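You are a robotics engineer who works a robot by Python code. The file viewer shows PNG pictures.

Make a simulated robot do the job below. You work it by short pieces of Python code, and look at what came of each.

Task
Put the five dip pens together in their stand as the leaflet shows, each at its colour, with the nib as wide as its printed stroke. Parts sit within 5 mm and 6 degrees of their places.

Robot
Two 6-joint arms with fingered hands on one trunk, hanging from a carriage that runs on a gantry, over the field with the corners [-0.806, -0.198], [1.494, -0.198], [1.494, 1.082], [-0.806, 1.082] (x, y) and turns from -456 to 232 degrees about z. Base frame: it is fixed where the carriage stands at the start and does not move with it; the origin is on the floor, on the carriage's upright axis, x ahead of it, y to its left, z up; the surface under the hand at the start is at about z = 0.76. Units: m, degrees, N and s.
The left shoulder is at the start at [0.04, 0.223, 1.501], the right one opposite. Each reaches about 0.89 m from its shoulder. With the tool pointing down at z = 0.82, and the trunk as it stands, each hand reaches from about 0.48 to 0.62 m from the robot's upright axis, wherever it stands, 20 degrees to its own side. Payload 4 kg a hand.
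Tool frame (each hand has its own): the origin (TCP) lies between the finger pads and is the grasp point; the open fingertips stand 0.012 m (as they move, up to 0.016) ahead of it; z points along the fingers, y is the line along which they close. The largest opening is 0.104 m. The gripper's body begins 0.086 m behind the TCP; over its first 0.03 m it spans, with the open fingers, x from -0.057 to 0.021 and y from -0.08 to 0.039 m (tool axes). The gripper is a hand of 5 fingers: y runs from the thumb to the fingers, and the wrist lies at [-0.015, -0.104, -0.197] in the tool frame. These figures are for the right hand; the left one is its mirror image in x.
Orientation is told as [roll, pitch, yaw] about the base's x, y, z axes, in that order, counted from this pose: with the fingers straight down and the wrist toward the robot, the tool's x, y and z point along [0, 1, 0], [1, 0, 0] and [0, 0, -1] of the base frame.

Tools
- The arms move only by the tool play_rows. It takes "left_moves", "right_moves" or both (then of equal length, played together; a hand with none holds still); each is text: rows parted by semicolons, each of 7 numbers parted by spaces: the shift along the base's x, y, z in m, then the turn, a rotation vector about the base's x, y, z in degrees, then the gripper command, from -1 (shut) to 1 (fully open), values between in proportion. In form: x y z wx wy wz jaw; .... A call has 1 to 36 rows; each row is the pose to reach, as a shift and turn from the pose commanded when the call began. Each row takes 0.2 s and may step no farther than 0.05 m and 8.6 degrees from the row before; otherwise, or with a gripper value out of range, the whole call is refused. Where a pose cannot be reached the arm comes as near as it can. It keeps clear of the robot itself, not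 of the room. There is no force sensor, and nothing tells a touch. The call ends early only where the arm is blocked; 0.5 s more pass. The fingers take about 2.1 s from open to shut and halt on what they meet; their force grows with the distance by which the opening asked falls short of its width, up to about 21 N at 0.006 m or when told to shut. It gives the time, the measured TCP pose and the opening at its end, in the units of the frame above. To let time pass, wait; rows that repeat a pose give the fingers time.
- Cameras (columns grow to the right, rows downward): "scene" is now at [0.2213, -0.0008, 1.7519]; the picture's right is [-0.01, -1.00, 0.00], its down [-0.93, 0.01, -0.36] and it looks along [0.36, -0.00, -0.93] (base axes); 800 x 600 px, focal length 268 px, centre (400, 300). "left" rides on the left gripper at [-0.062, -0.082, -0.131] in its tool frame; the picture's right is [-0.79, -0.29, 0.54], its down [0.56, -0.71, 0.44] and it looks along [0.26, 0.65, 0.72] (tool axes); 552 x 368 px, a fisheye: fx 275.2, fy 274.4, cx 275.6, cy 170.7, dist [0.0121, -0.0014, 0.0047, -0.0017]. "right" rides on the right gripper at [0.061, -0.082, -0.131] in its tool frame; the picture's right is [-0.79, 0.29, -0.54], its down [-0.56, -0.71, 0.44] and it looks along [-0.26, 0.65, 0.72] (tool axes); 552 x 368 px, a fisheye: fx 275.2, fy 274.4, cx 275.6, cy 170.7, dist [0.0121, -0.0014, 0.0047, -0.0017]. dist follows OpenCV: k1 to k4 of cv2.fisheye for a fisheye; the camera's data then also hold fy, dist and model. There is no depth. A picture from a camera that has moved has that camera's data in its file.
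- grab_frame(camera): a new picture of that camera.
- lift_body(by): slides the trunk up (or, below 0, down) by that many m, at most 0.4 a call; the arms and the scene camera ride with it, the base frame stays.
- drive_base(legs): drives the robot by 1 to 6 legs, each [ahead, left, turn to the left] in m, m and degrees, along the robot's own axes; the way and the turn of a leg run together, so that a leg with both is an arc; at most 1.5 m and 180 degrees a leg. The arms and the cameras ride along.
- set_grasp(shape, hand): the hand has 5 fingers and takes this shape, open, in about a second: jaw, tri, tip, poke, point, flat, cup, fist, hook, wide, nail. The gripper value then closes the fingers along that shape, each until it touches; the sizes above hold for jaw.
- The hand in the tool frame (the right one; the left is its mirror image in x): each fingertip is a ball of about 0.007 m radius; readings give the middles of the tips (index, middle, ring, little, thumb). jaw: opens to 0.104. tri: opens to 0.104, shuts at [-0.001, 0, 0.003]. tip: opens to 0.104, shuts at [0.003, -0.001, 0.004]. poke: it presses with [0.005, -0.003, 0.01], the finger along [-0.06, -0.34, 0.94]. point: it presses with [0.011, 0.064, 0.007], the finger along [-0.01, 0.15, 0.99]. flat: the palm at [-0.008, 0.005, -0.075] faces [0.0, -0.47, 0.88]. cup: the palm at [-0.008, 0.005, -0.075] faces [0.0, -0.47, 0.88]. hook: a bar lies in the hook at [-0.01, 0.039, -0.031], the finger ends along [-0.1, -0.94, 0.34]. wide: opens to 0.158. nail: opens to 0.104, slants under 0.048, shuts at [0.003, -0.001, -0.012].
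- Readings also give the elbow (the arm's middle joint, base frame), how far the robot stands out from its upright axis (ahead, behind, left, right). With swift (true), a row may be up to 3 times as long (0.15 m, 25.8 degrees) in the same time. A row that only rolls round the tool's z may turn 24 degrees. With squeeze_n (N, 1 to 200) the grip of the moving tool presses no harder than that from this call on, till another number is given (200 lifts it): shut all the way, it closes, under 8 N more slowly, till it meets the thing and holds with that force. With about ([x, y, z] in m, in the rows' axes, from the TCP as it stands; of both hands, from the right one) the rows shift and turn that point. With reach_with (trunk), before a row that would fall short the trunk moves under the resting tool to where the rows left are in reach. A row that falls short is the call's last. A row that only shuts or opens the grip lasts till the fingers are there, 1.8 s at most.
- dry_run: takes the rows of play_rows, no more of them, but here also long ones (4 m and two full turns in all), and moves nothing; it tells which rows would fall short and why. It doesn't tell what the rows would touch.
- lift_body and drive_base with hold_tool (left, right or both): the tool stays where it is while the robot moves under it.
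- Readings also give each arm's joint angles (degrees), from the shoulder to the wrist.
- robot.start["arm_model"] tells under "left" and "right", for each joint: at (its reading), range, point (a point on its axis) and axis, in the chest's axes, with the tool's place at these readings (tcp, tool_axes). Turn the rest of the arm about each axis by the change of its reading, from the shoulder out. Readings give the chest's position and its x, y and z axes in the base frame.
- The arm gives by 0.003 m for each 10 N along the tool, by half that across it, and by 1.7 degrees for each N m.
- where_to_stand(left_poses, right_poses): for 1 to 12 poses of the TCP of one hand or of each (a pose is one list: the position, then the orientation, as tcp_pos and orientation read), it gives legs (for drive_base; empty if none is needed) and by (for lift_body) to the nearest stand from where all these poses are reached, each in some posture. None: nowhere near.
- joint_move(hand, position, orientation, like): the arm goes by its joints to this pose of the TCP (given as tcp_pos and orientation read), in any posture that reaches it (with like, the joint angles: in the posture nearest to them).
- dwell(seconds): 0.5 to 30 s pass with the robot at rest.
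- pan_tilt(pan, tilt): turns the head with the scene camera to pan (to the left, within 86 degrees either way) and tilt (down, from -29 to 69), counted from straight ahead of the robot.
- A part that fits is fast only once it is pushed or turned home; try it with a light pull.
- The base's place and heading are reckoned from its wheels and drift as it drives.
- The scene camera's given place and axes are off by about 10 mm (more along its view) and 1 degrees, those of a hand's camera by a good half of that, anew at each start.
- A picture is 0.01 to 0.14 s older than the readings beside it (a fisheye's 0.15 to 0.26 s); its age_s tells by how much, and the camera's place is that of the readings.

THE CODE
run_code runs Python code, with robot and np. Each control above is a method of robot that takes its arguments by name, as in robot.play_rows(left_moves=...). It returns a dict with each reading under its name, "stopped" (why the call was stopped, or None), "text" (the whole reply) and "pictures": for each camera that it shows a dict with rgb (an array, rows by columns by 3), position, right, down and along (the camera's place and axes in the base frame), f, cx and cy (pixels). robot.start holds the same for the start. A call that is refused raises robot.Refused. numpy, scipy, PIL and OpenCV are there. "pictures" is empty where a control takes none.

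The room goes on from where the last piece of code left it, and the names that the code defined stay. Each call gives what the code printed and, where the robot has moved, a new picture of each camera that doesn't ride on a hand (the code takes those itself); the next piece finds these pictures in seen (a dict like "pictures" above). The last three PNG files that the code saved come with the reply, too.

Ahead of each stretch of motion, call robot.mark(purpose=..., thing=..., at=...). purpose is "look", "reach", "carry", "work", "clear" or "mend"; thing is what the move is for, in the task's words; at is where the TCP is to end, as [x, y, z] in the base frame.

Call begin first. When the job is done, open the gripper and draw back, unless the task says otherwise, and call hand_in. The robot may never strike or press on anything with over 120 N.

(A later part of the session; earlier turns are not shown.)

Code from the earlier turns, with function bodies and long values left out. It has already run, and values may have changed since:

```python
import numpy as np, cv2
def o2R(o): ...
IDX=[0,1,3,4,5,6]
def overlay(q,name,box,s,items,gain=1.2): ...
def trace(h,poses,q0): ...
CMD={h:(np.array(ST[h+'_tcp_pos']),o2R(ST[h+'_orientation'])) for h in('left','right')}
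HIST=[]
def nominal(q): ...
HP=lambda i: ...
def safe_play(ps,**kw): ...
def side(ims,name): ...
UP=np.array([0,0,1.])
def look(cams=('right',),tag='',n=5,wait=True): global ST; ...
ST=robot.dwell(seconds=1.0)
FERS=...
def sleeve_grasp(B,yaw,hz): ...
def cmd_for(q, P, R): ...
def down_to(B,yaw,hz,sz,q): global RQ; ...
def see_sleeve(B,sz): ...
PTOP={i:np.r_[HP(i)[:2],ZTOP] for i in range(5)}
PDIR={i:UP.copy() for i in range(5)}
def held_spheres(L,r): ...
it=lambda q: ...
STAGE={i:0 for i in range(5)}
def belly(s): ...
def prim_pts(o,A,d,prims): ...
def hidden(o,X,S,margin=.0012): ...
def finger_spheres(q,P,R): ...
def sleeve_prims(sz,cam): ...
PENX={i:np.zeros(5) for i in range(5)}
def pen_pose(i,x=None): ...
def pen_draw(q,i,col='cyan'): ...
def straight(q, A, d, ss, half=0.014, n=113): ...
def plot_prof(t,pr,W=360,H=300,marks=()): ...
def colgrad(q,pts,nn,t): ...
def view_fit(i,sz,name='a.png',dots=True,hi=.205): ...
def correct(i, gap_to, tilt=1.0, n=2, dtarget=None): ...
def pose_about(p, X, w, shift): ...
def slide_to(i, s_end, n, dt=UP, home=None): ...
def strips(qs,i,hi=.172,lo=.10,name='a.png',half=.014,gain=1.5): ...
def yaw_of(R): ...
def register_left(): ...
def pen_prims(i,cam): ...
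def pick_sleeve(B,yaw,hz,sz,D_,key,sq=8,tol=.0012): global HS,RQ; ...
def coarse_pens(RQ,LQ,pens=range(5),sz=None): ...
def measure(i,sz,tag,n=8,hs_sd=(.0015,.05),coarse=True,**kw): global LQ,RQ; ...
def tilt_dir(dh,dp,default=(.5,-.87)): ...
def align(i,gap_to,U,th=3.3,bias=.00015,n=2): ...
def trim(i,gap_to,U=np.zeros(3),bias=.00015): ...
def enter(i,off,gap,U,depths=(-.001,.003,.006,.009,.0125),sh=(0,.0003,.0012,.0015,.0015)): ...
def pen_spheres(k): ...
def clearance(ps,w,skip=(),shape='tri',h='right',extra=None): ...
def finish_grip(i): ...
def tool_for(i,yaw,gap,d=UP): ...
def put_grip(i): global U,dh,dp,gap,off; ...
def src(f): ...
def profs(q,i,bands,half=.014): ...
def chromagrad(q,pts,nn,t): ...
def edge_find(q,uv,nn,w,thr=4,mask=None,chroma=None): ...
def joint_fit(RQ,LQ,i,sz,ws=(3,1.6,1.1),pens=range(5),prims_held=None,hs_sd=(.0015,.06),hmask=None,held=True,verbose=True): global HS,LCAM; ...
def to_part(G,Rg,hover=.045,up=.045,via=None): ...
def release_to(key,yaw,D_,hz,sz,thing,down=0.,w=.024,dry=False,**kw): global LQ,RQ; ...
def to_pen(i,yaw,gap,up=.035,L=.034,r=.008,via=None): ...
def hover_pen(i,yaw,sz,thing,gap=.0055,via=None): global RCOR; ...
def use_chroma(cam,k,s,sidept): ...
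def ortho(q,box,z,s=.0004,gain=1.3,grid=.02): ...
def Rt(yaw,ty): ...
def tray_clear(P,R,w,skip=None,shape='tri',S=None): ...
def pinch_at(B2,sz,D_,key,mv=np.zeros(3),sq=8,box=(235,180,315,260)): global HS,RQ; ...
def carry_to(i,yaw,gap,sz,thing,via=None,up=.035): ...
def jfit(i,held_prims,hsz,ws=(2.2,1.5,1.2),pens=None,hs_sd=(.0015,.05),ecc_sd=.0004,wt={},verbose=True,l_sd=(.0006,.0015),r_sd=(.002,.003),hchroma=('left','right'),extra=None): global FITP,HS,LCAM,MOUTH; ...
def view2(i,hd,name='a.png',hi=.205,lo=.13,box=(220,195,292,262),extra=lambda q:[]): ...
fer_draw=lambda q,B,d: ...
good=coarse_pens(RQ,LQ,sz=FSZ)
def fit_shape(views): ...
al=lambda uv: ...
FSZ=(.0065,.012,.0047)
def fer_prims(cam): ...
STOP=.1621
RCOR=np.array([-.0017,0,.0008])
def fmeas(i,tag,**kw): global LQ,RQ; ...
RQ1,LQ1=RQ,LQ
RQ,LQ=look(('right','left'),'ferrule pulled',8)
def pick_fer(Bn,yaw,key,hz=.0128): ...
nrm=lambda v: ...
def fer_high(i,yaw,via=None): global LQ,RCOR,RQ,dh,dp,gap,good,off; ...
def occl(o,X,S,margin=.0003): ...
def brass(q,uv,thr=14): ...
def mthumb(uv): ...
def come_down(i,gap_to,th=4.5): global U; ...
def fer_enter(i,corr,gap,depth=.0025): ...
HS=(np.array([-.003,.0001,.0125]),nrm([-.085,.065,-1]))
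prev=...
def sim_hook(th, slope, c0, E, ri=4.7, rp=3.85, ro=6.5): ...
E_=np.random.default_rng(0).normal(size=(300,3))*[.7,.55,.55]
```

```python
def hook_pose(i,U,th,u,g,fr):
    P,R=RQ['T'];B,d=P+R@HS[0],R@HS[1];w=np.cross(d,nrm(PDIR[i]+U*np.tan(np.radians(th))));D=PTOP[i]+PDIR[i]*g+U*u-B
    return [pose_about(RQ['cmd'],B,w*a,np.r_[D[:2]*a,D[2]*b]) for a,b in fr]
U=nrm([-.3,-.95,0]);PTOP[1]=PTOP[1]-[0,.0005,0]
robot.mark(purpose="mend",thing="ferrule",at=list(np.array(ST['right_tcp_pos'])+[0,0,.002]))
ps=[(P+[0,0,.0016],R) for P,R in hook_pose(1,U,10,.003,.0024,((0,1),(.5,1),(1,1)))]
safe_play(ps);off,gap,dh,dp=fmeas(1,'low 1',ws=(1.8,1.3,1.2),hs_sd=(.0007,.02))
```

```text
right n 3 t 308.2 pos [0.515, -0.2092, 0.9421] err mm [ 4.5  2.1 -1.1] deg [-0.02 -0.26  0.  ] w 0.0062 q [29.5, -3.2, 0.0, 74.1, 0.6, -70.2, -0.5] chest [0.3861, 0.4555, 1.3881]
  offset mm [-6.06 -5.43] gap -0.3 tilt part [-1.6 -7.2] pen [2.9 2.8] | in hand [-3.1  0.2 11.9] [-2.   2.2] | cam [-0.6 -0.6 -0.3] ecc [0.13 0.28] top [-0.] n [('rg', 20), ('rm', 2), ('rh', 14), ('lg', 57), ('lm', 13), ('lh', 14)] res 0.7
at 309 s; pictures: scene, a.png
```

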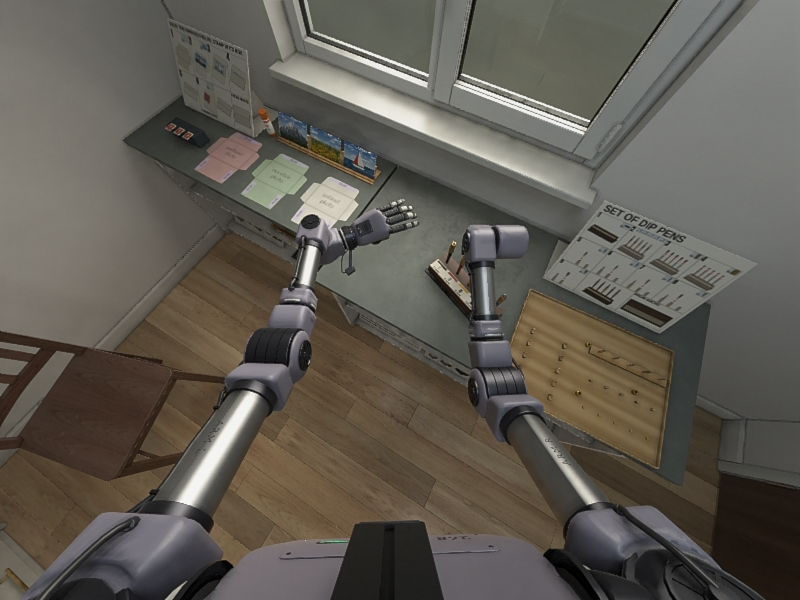

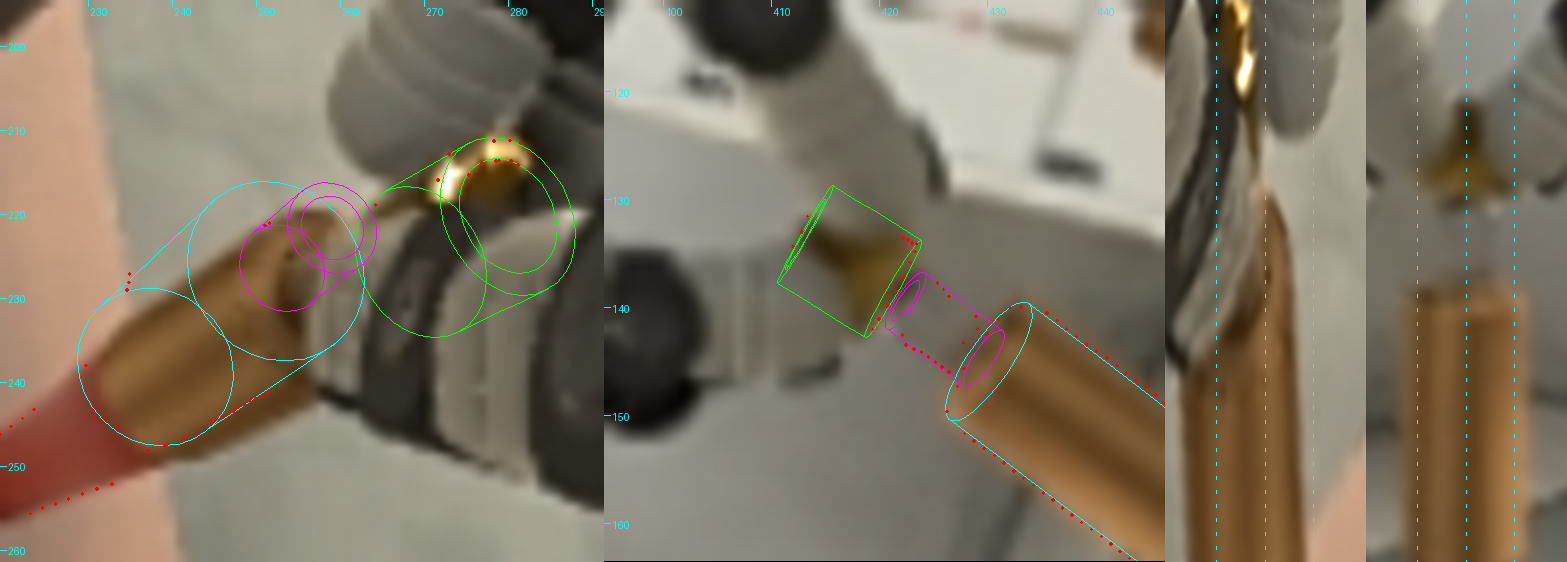

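```python
def refit(i,hs=None,rc=(-.0015,-.001,0),**kw):
    global HS,RCOR,good
    if hs is not None: HS=hs
    RCOR=np.array(rc)
    for k in range(5): PENX[k]=np.zeros(5)
    good=coarse_pens(RQ,LQ,sz=FSZ);print(good,{k:np.degrees(PENX[k][2:4]).round(1).tolist() for k in good})
    a=dict(pens=good,hs_sd=(.0004,.01),ecc_sd=.00005,wt={('r','m'):0},ws=(3,2,1.4,1.2));a.update(kw);r=jfit(i,fer_prims,FSZ,**a);view2(i,fer_draw,hi=.19,lo=.115);return r
off,gap,dh,dp=refit(1,(np.array([-.003,.0002,.0119]),nrm([-.06,.055,-1])),hs_sd=(.0007,.02))
```

```text
[0, 1, 2, 3] {0: [-0.1, -1.0], 1: [-0.3, -0.3], 2: [-0.1, -0.3], 3: [0.2, 0.6]}
  offset mm [-1.28 -1.09] gap 1.6 tilt part [-1.2 -7. ] pen [0.1 0.3] | in hand [-3.1  0.2 12. ] [-1.9  2.3] | cam [-0.5 -0.6  0.1] ecc [0.1 0.3] top [-0.] n [('rg', 36), ('rh', 14), ('lg', 56), ('lm', 13), ('lh', 14)] res 0.69
at 309 s; pictures: a.png
```

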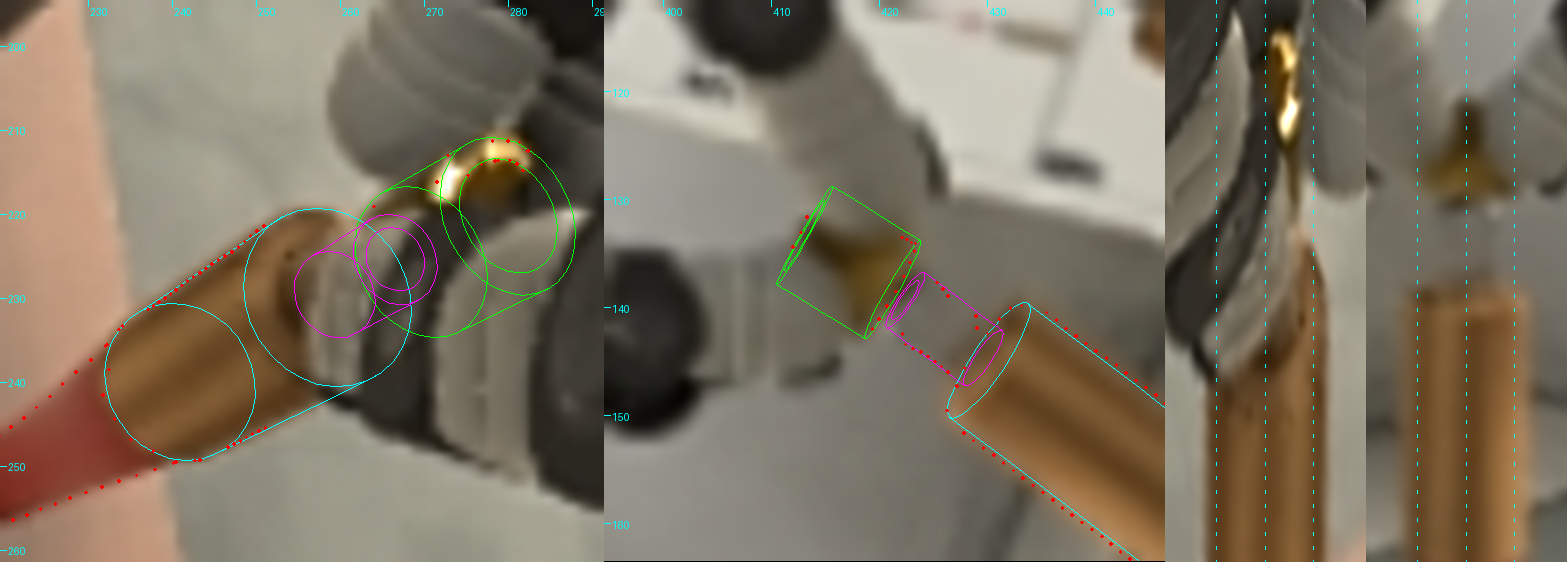

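```python
def hook(i,th=10,sl=1.3,gs=(1.2,.2,-.8,-1.8,-3),us=None,thing="ferrule"):
    global U
    P,R=RQ['T'];B,d=P+R@HS[0],R@HS[1];dp=PDIR[i];U=nrm((d-dp)*[1,1,0]);w=np.cross(d,nrm(dp+U*np.tan(np.radians(th))))
    if np.degrees(np.linalg.norm(w))<1.2: w*=0
    us=us or [max(g*sl,-2.2) for g in gs];e0=np.array(ST['right_tcp_pos'])-CMD['right'][0]
    ps=[pose_about(RQ['cmd'],B,w,PTOP[i]+dp*g*.001+U*u*.001-B) for g,u in zip(gs,us)]
    robot.mark(purpose="work",thing=thing,at=list(np.array(ST['right_tcp_pos'])-[0,0,.014]))
    safe_play(ps,quiet=True);print('lag',((np.array(ST['right_tcp_pos'])-CMD['right'][0]-e0)*1000).round(1))
def fmeas(i,tag,hs=None,**kw):
    global RQ,LQ
    RQ,LQ=look(('right','left'),tag,10);return refit(i,hs,**kw)
hook(1,th=9.5);off,gap,dh,dp=fmeas(1,'on 1',hs_sd=(.0007,.02))
```

```text
lag [ 0.9 -3.1  1.8]
[0, 1, 2, 3] {0: [0.2, -0.5], 1: [0.4, 0.9], 2: [1.1, 0.4], 3: [0.9, 0.4]}
  offset mm [-0.14 -1.55] gap -0.9 tilt part [ -4.3 -10.5] pen [0.2 0.7] | in hand [-2.9  0.3 11.7] [-5.1  2.2] | cam [-1.6  0.1  0.2] ecc [0.09 0.3 ] top [0.] n [('rg', 30), ('rh', 15), ('lg', 58), ('lm', 9), ('lh', 10)] res 0.74
at 311 s; pictures: scene, a.png
```

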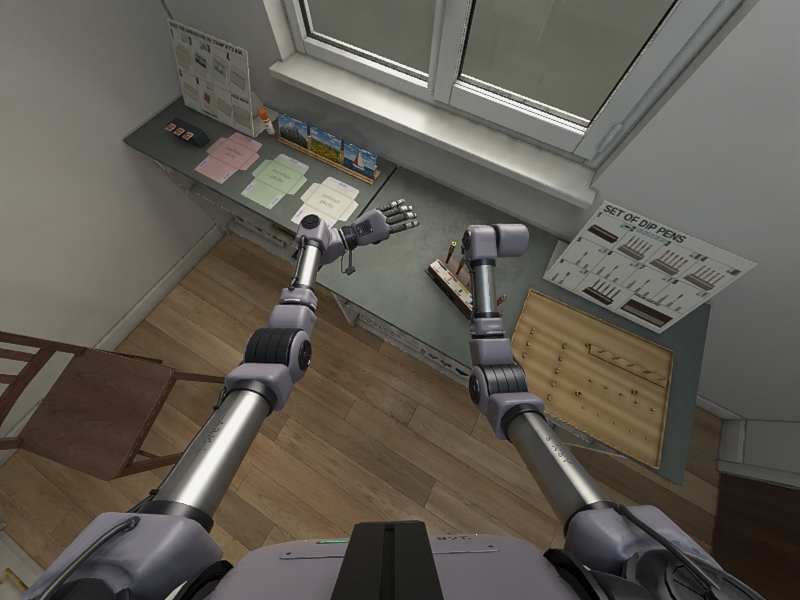

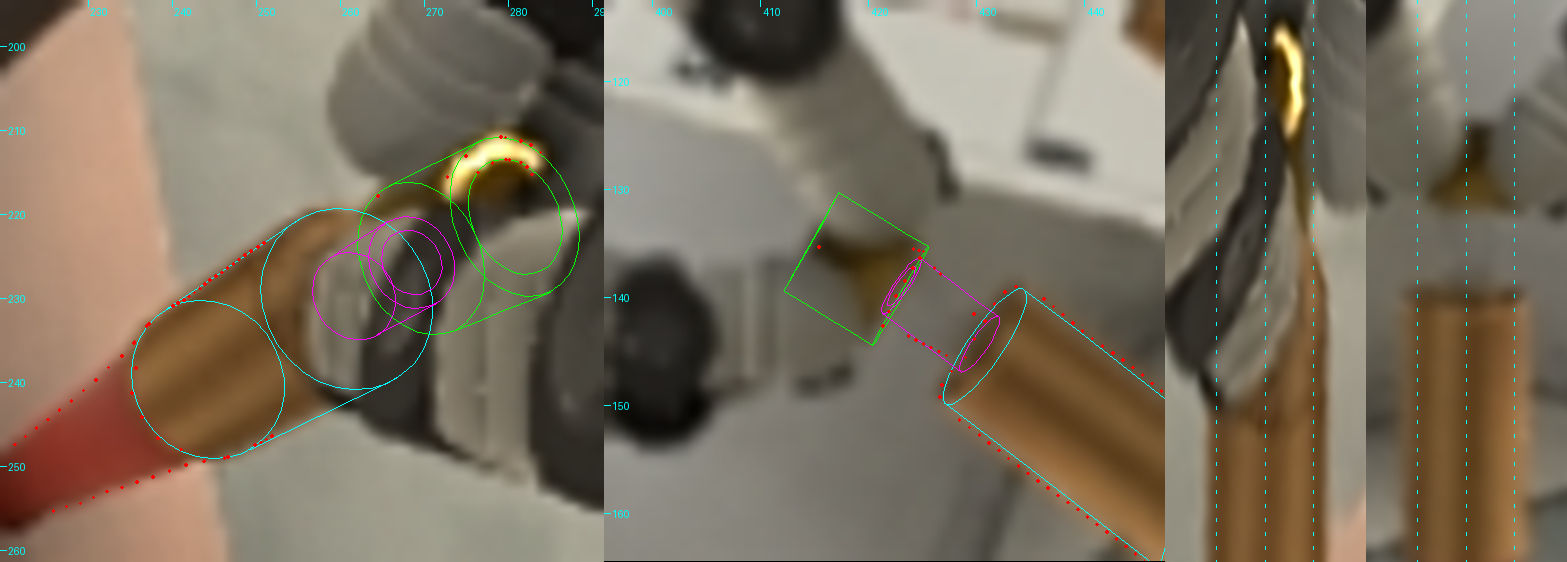

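```python
P0,Rc=CMD['right'];U=nrm([-.15,-1,0])
robot.mark(purpose="mend",thing="ferrule",at=list(np.array(ST['right_tcp_pos'])+[0,.003,0]))
safe_play([(P0+[0,0,.0023],Rc),(P0-U*.0015+[0,0,.0024],Rc),(P0-U*.003+[0,0,.002],Rc)])
off,gap,dh,dp=fmeas(1,'on 1',hs_sd=(.0007,.02))
```

```text
right n 3 t 311.6 pos [0.5165, -0.2042, 0.9406] err mm [ 4.   1.4 -0. ] deg [-0.27 -0.1   0.01] w 0.0043 q [29.8, -3.2, 0.0, 73.8, 1.5, -71.4, -0.1] chest [0.3861, 0.4553, 1.3881]
[0, 1, 2, 3] {0: [0.2, -0.5], 1: [-0.3, 2.0], 2: [-0.5, -1.0], 3: [-1.0, -0.1]}
  offset mm [ 0.56 -0.97] gap -0.8 tilt part [ -6.3 -10.4] pen [0.1 2.4] | in hand [-2.5  0.4 11.7] [-6.7  0.7] | cam [-1.1 -1.6 -0.2] ecc [0.07 0.32] top [0.] n [('rg', 27), ('rh', 22), ('lg', 58), ('lm', 9), ('lh', 17)] res 0.79
at 312 s; pictures: scene, a.png
```

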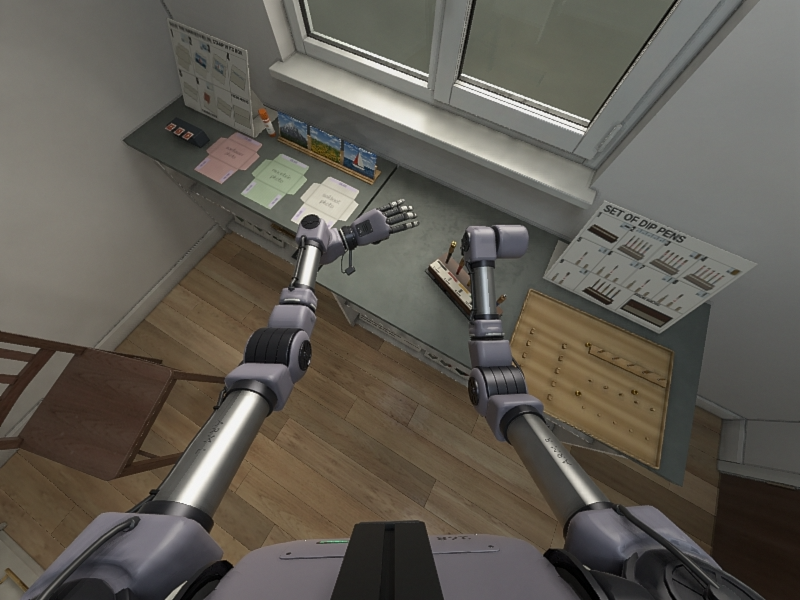

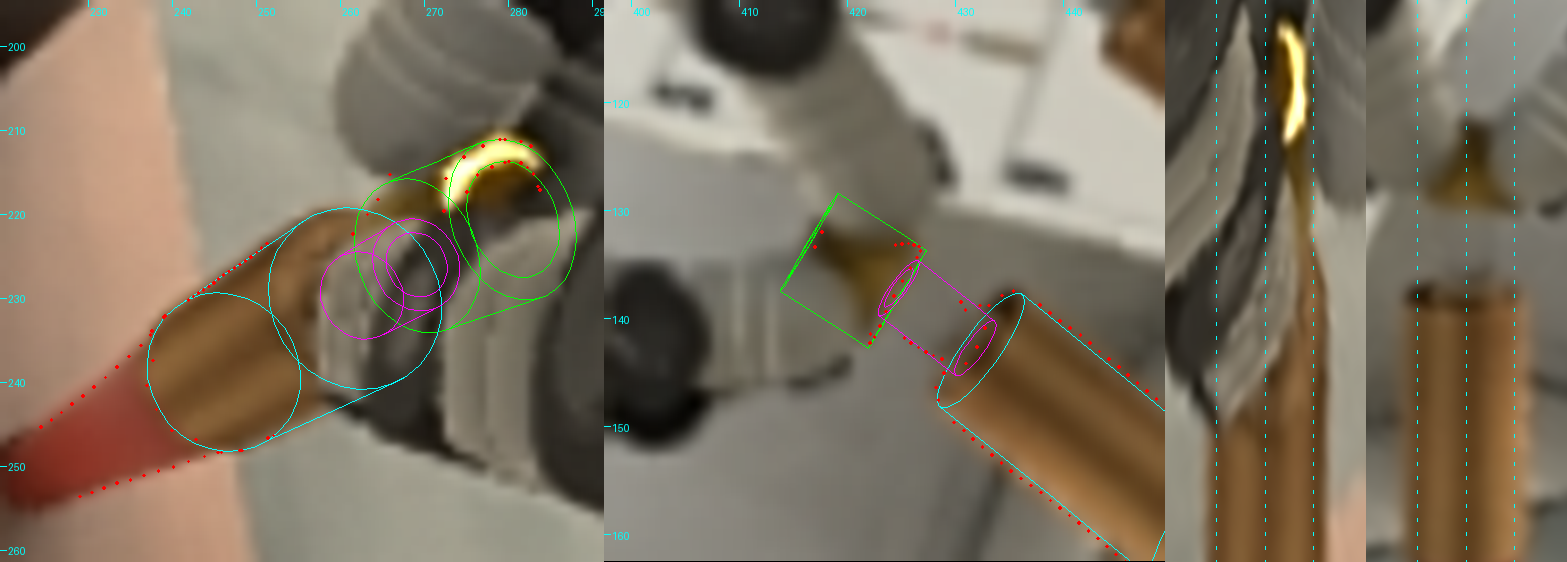

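```python
P0,Rc=CMD['right']
safe_play([(P0+[0,0,.0009],Rc),(P0+[-.0003,-.0014,.001],Rc),(P0+[-.0005,-.0028,.0009],Rc)])
off,gap,dh,dp=fmeas(1,'on 1',hs_sd=(.0007,.02))
```

```text
right n 3 t 313.6 pos [0.5165, -0.2074, 0.941] err mm [ 4.5  1.  -0.5] deg [-0.27 -0.1   0.01] w 0.0072 q [30.3, -3.0, 0.0, 73.0, 1.7, -71.1, -0.2] chest [0.3861, 0.4554, 1.3881]
[0, 1, 2, 3] {0: [0.2, -0.7], 1: [-0.1, 1.3], 2: [-0.3, -0.5], 3: [-0.3, 0.4]}
  offset mm [ 0.19 -3.01] gap -0.7 tilt part [-3.9 -9.1] pen [0.1 2.1] | in hand [-2.9  0.4 11.8] [-4.   1.1] | cam [-0.9 -1.1 -0.8] ecc [0.09 0.27] top [0.] n [('rg', 34), ('rh', 21), ('lg', 58), ('lm', 8), ('lh', 14)] res 0.71
at 314 s; pictures: scene, a.png
```

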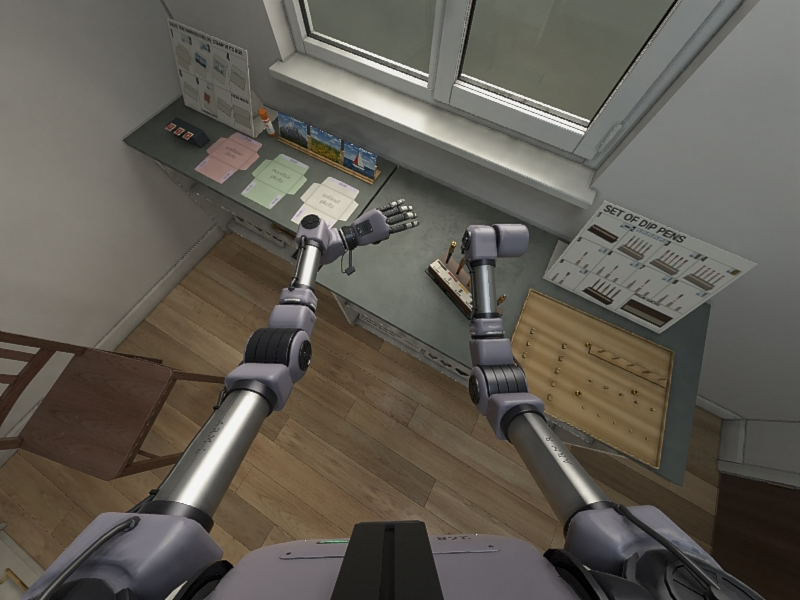

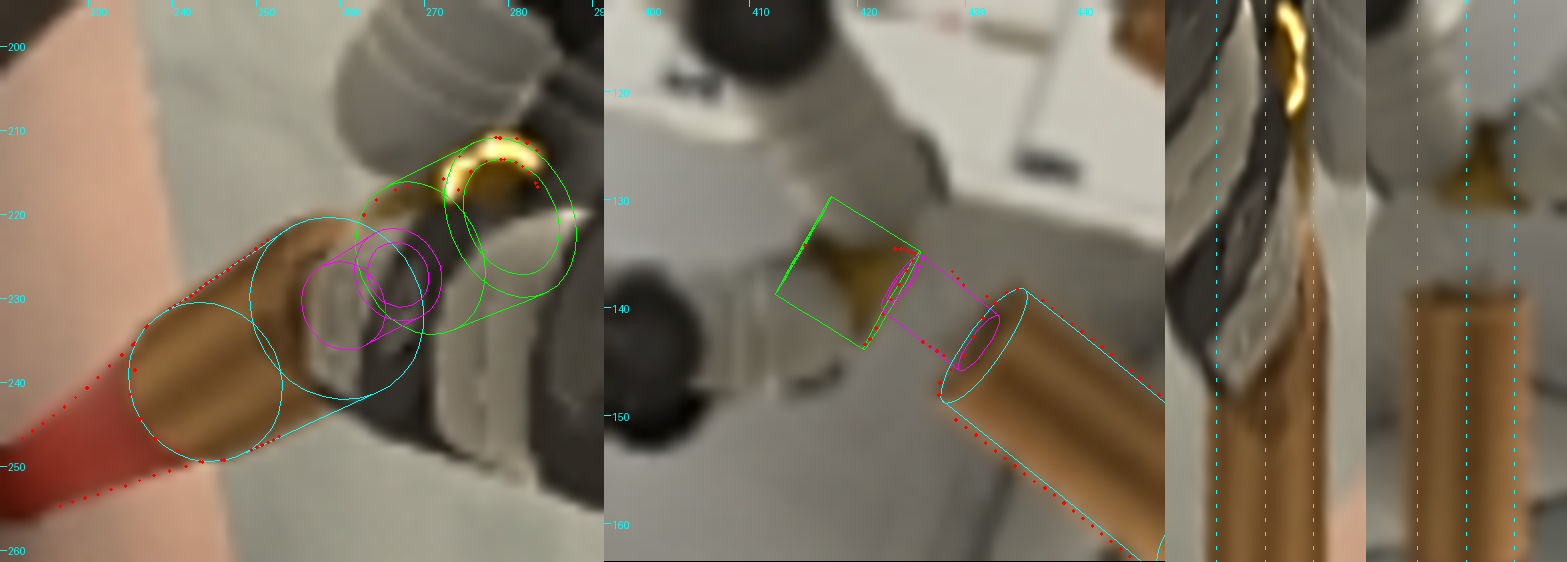

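```python
P0,Rc=CMD['right']
safe_play([(P0+[-.0001,.002,.0003],Rc),(P0+[-.0001,.0038,.0001],Rc)])
off,gap,dh,dp=fmeas(1,'on 1',hs_sd=(.0005,.02))
```

```text
right n 2 t 315.4 pos [0.5167, -0.2022, 0.9419] err mm [4.8 2.4 0.3] deg [-0.27 -0.1   0.01] w 0.0072 q [29.6, -3.3, 0.0, 74.2, 1.4, -71.7, -0.1] chest [0.3861, 0.4555, 1.3881]
[0, 1, 2, 3] {0: [0.4, -0.3], 1: [-1.2, 1.3], 2: [-0.3, -0.5], 3: [-1.4, -0.1]}
  offset mm [ 0.28 -0.41] gap 0.0 tilt part [-3.4 -9. ] pen [-0.   2.6] | in hand [-3.   0.2 11.6] [-3.4  1.2] | cam [-1.2 -2.3 -1.2] ecc [0.09 0.26] top [-0.] n [('rg', 25), ('rh', 21), ('lg', 58), ('lm', 11), ('lh', 17)] res 0.7
at 316 s; pictures: scene, a.png
```

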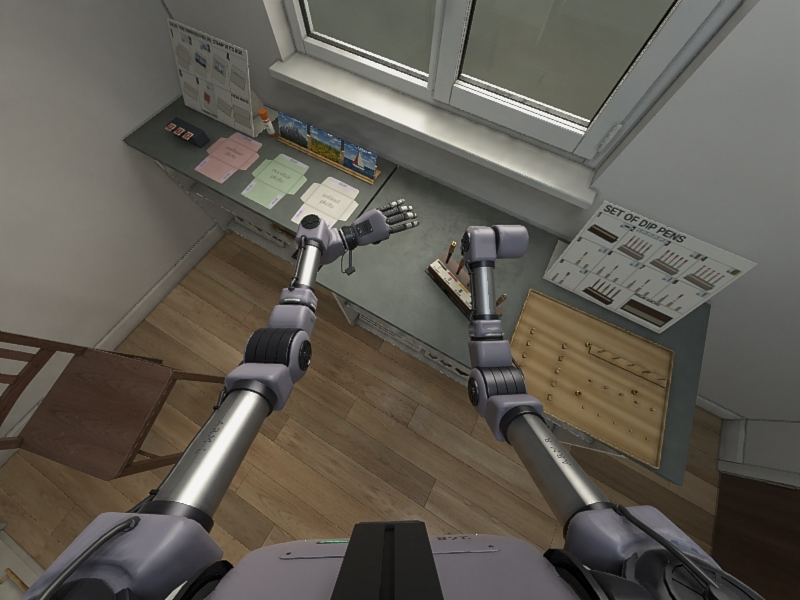

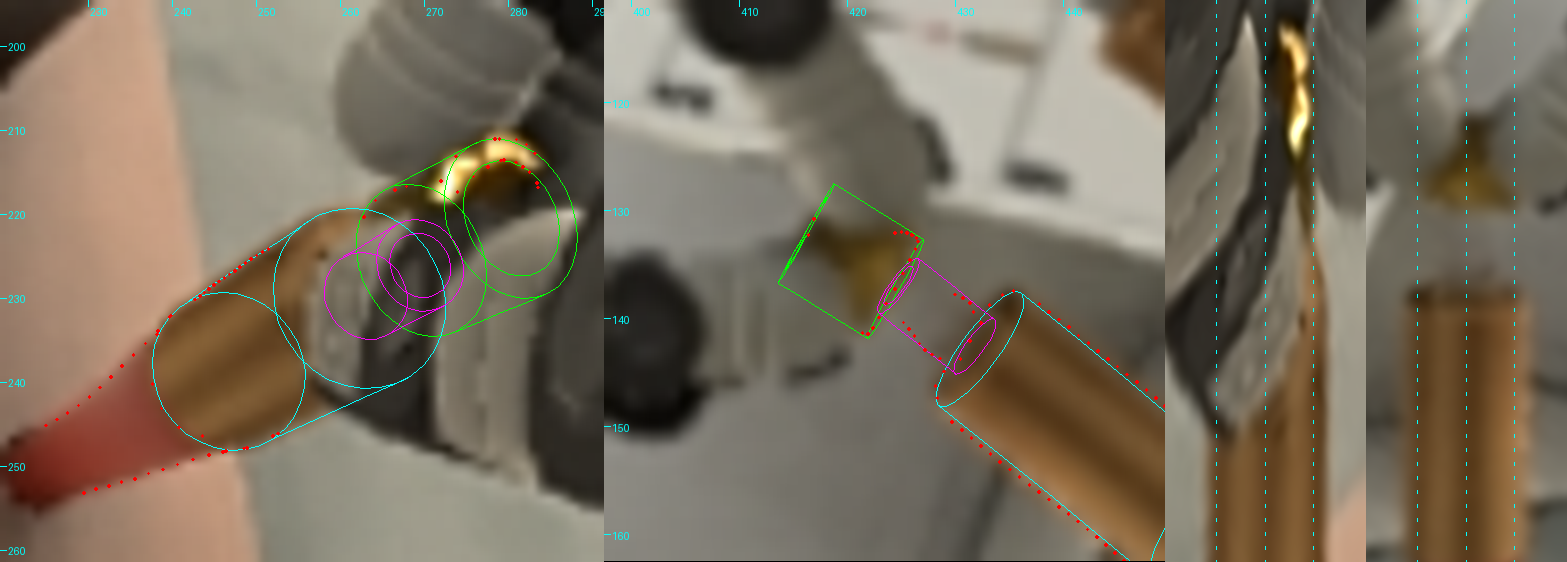

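```python
P0,Rc=CMD['right'];e0=np.array(ST['right_tcp_pos'])-P0
safe_play([(P0+[-.0001,.0008,-.0007],Rc),(P0+[-.0002,.0014,-.0016],Rc),(P0+[-.0002,.0015,-.003],Rc)],quiet=True);print('lag',((np.array(ST['right_tcp_pos'])-CMD['right'][0]-e0)*1000).round(1))
off,gap,dh,dp=fmeas(1,'on 1',hs_sd=(.0005,.02))
```

```text
lag [ 0.8 -0.9 -0.9]
[0, 1, 2, 3] {0: [0.9, 0.2], 1: [0.9, 3.4], 2: [1.1, 0.4], 3: [1.1, 0.9]}
  offset mm [-0.17  0.49] gap -2.5 tilt part [-1.6 -7. ] pen [-0.2  2.8] | in hand [-3.5  0.4 11.7] [-0.9  0.6] | cam [-2.6 -1.1  0.1] ecc [0.08 0.26] top [-0.] n [('rg', 20), ('rh', 20), ('lg', 58), ('lm', 10), ('lh', 16)] res 0.71
at 317 s; pictures: scene, a.png
```

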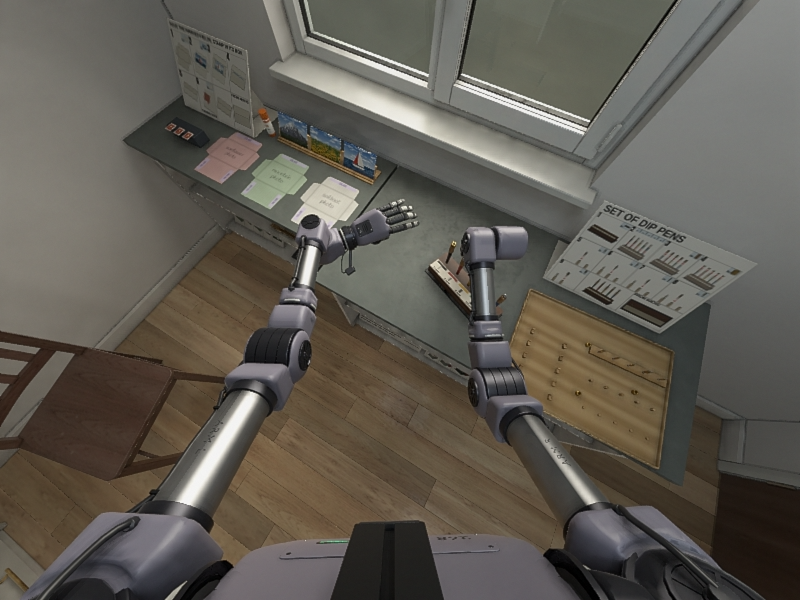

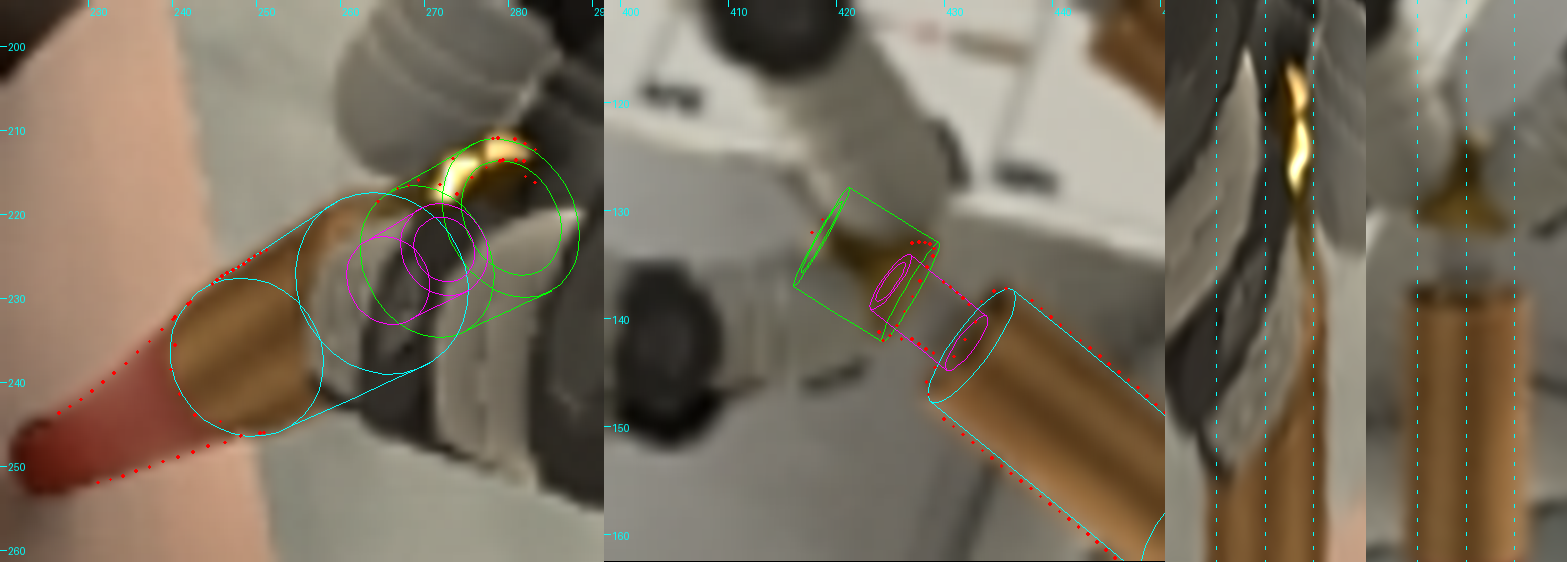

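```python
def fer_down(i,dh,th=4.2,drag=.0015):
    global U,DH
    P,R=RQ['T'];B=P+R@HS[0];U=nrm(dh*[1,1,0]);DH=nrm(UP+U*np.radians(th));w=np.cross(nrm(dh),DH);top=HP(i)+[0,0,STOP-.04];D=top+U*drag-B;e0=np.array(ST['right_tcp_pos'])-CMD['right'][0]
    n=4 if np.linalg.norm(D[:2])<.005 else 5;g0=-D[2];gs=np.r_[np.linspace(g0,-.0075,n-1)[1:],-.0098,-.0118]
    ps=[pose_about(RQ['cmd'],B,w*a,np.r_[D[:2]*a,D[2]+g]) for a,g in zip(np.minimum(1,np.arange(1,n+1)/(n-2)),gs)]
    safe_play(ps,quiet=True);print('lag',((np.array(ST['right_tcp_pos'])-CMD['right'][0]-e0)*1000).round(1))
    r=fmeas(i,'down %d'%i,hs_sd=(.0006,.02),ecc_sd=.0002,wt={('r','m'):0,('l','m'):0});strips([RQ,LQ],i,hi=.175,lo=.11,name='b.png');return r
off,gap,dh,dp=fer_down(1,np.array([-.05,-.15,1]))
```

```text
lag [ 0.2 -1.9  0.5]
[0, 1, 2] {0: [0.2, -0.3], 1: [0.2, -1.4], 2: [1.1, 0.6]}
  offset mm [ 2.15 -1.22] gap -12.9 tilt part [-11.9   3.3] pen [ 0.1 -0.7] | in hand [-2.7  2.2 12.1] [ -7.4 -11. ] | cam [-1.4 -0.2 -0.9] ecc [-0.01  0.31] top [0.] n [('rg', 17), ('rh', 19), ('lg', 49), ('lh', 7)] res 0.72
at 319 s; pictures: scene, a.png, b.png
```

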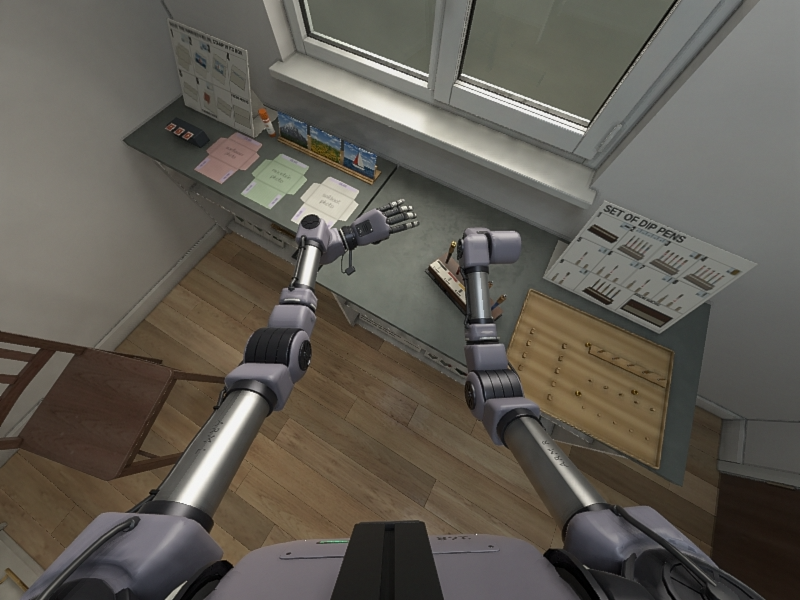

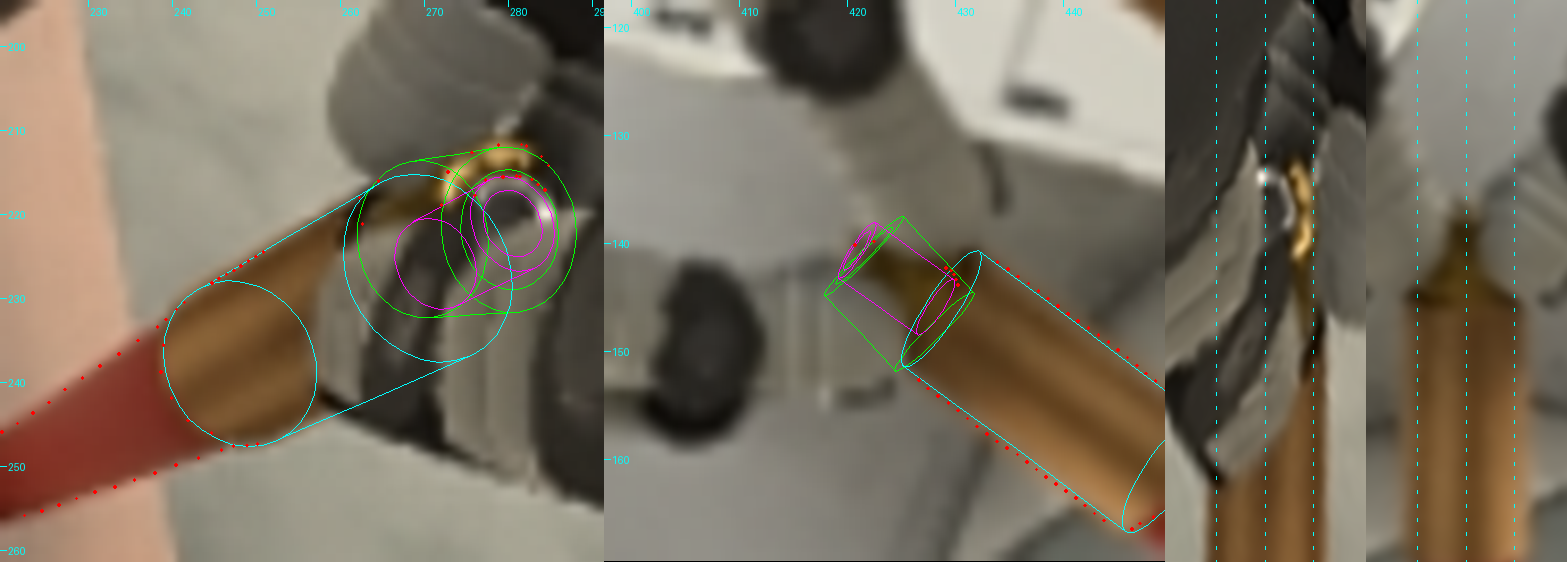

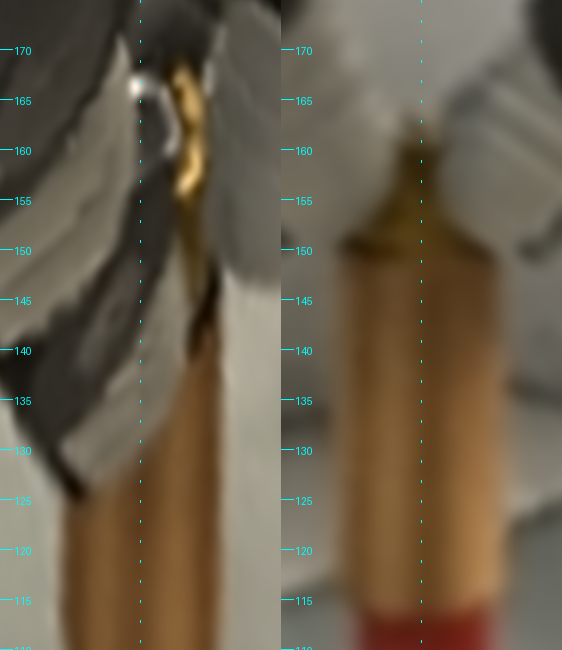

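```python
def fer_press(i,extra=0.):
    global RQ,LQ,LQ1
    Bc=MOUTH-PDIR[i]*.006;w=np.cross(DH,UP)*.85;p0=CMD['right'];sh=(HP(i)-Bc)*[1,1,0];LQ1=LQ
    ps=[pose_about(p0,Bc,w*a,sh*a+[0,0,-z]) for a,z in((.6,0),(1,.001),(1,.003+extra),(1,.005+extra),(1,.005+extra))]
    safe_play(ps,quiet=True);print('pressed, lag',((np.array(ST['right_tcp_pos'])-CMD['right'][0])*1000).round(1));P0,Rc=CMD['right']
    safe_play([(P0+[-.0005,0,.005],Rc),(P0+[-.0008,0,.0095+extra],Rc)],quiet=True)
    RQ,LQ=look(('right','left'),'ferrule pulled',8);nominal(RQ);register_left();PENX[i]=np.zeros(5)
    side([overlay(RQ,None,(235,190,305,260),9,[],1.5)],'a.png');strips([LQ1,LQ],i,hi=.175,lo=.105,name='b.png')
fer_press(1)
```

```text
pressed, lag [ 6.4 -1.4  3.5]
at 322 s; pictures: scene, a.png, b.png
```

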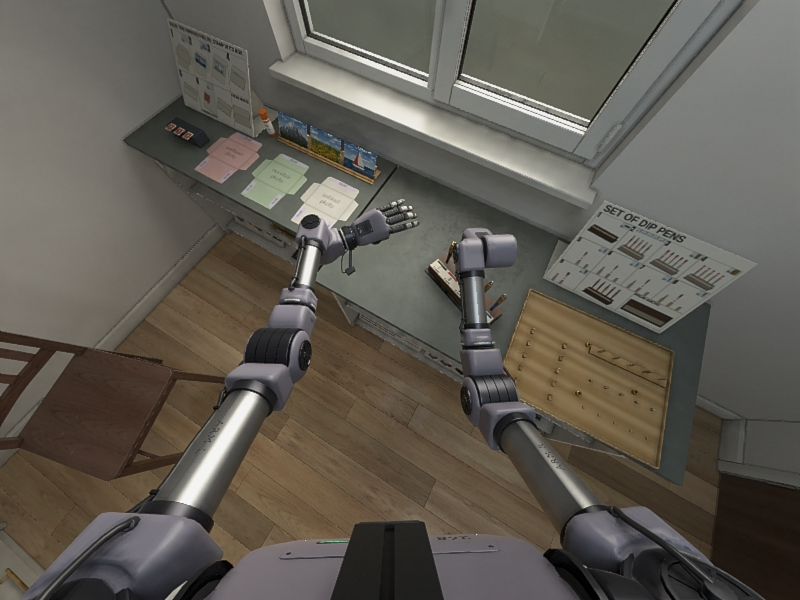

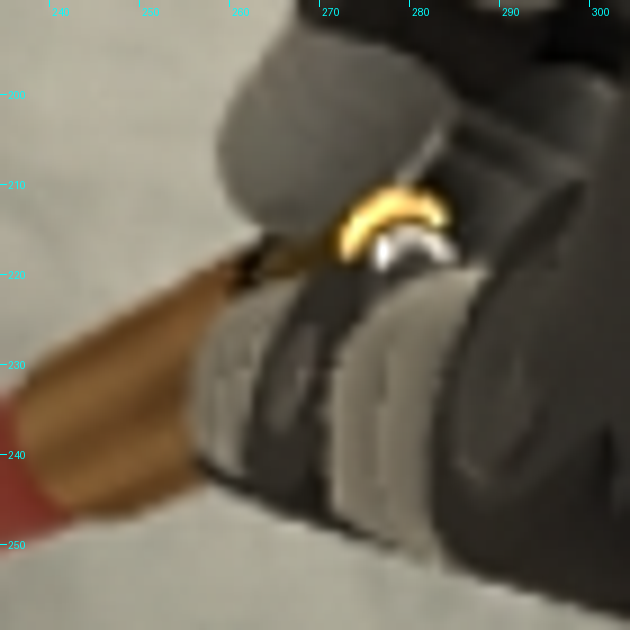

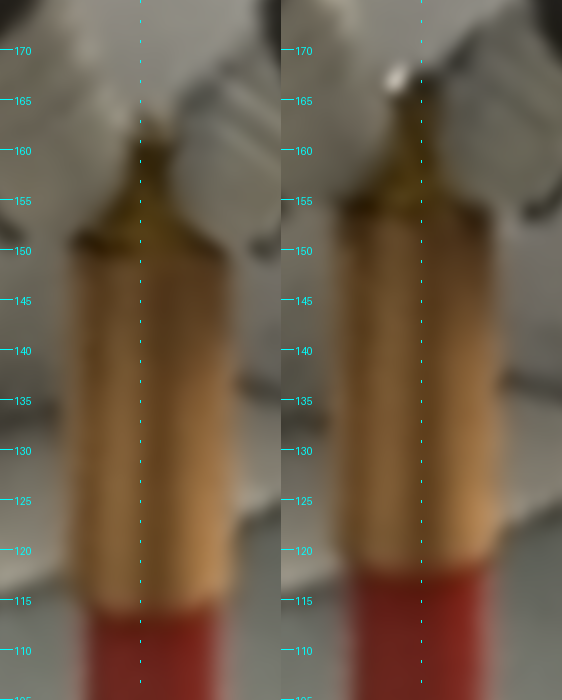

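```python
STAGE[1]=2
via=[(.29,-.19,.96,-88),(.12,-.135,.91,-122),(.017,-.055,.85,-143)]
Bn=release_to('a',-145,FERS,.0135,FSZ,"ferrule",w=.02,via=via,up=.03,down=.0048)
```

```text
[ 10.  20.  25.  22.  30.  40.  68.  95. 125. 152. 159. 170. 185. 204. 221. 230. 232.]
n 14 pens 22.0 left hand 200 margin 20.0 sv 7.5 maxdq 10.0 end [-32.  38.  97.  -4. -70. 107.]
[  7.  16.  22.  19.  29.  39.  68.  95. 125. 152. 159. 170. 185. 204. 221. 230. 232.]
n 14 pens 19.0 left hand 200 margin 20.0 sv 7.5 maxdq 10.0 end [-32.  38.  97.  -4. -70. 107.]
right n 17 t 327.1 pos [0.0122, -0.0423, 0.8247] err mm [6.6 2.4 0.2] deg [-0.28  0.05  0.6 ] w 0.0226 q [-32.4, 38.0, 0.0, 97.9, -4.8, -69.8, 107.2] chest [0.3861, 0.4555, 1.3881]
part moved by mm [ 0.9 -0.4  0. ] 43 0.8
at 328 s; pictures: scene, a.png
```

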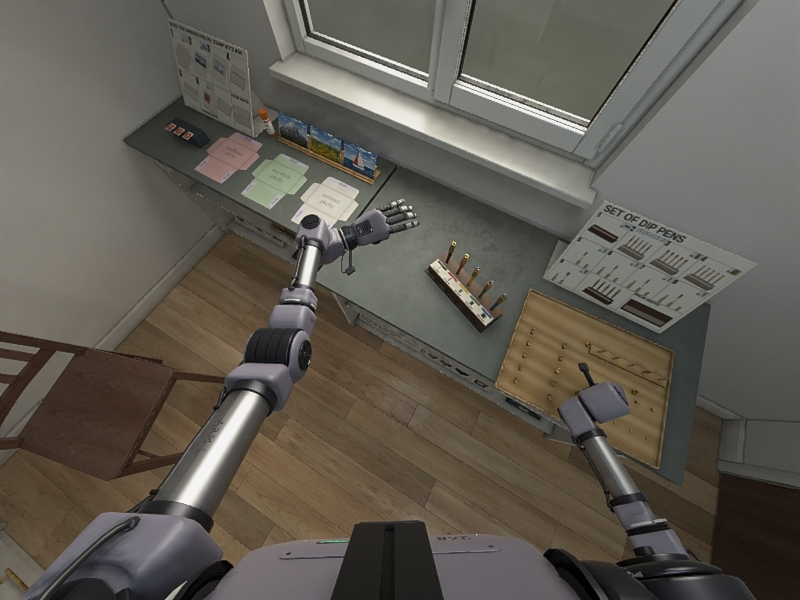

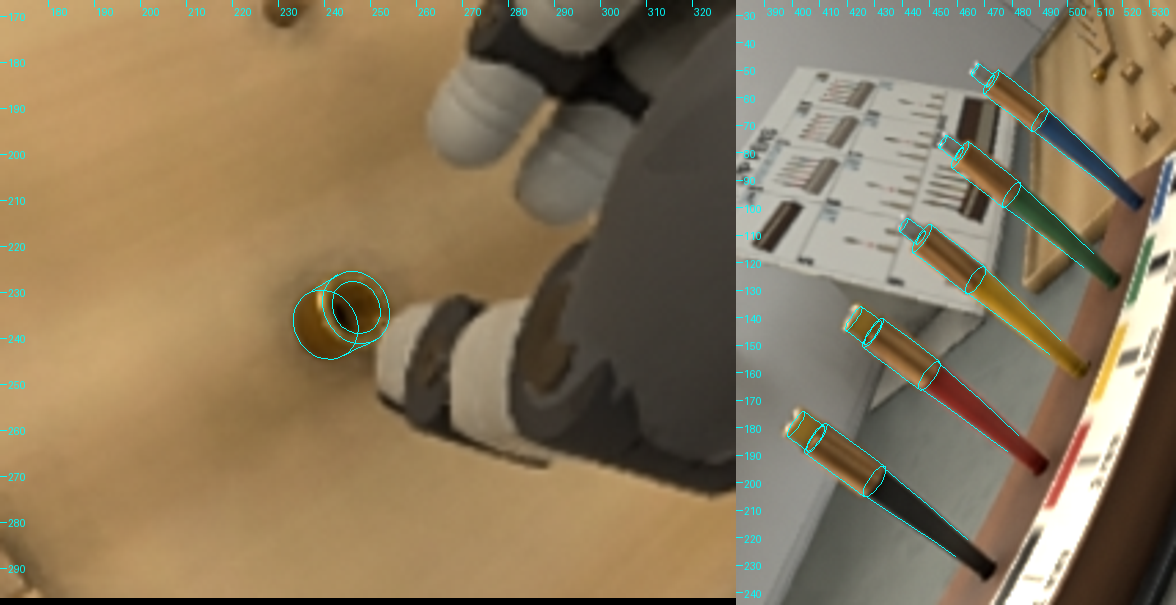

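```python
pick_fer(Bn,-145,'a',hz=.0133)
```

```text
right n 4 t 328.7 pos [0.0078, -0.0437, 0.7789] err mm [5.2 2.5 0.1] deg [-0.26  0.55  0.3 ] w 0.0226 q [-26.3, 31.7, 0.0, 86.3, -9.4, -63.7, 104.2] chest [0.3862, 0.4556, 1.3881]
sleeve in tool mm [-1.5 -0.5  0. ] 37 1.37 height 13.3 [[6.6, 17.7, 3.9], [-10.3, 18.4, 4.4], [-0.1, -19.1, 3.6]]
closed 0.0068 [[5.8, 10.4, 3.9], [-10.5, 10.1, 4.0], [0.2, -11.1, 3.8]] [0.0086, -0.044, 0.7775]
(array([-0.0014,  0.0006,  0.0133]), array([-0.0053,  0.0035, -0.9999]))
at 330 s; pictures: scene, a.png, c.png
```

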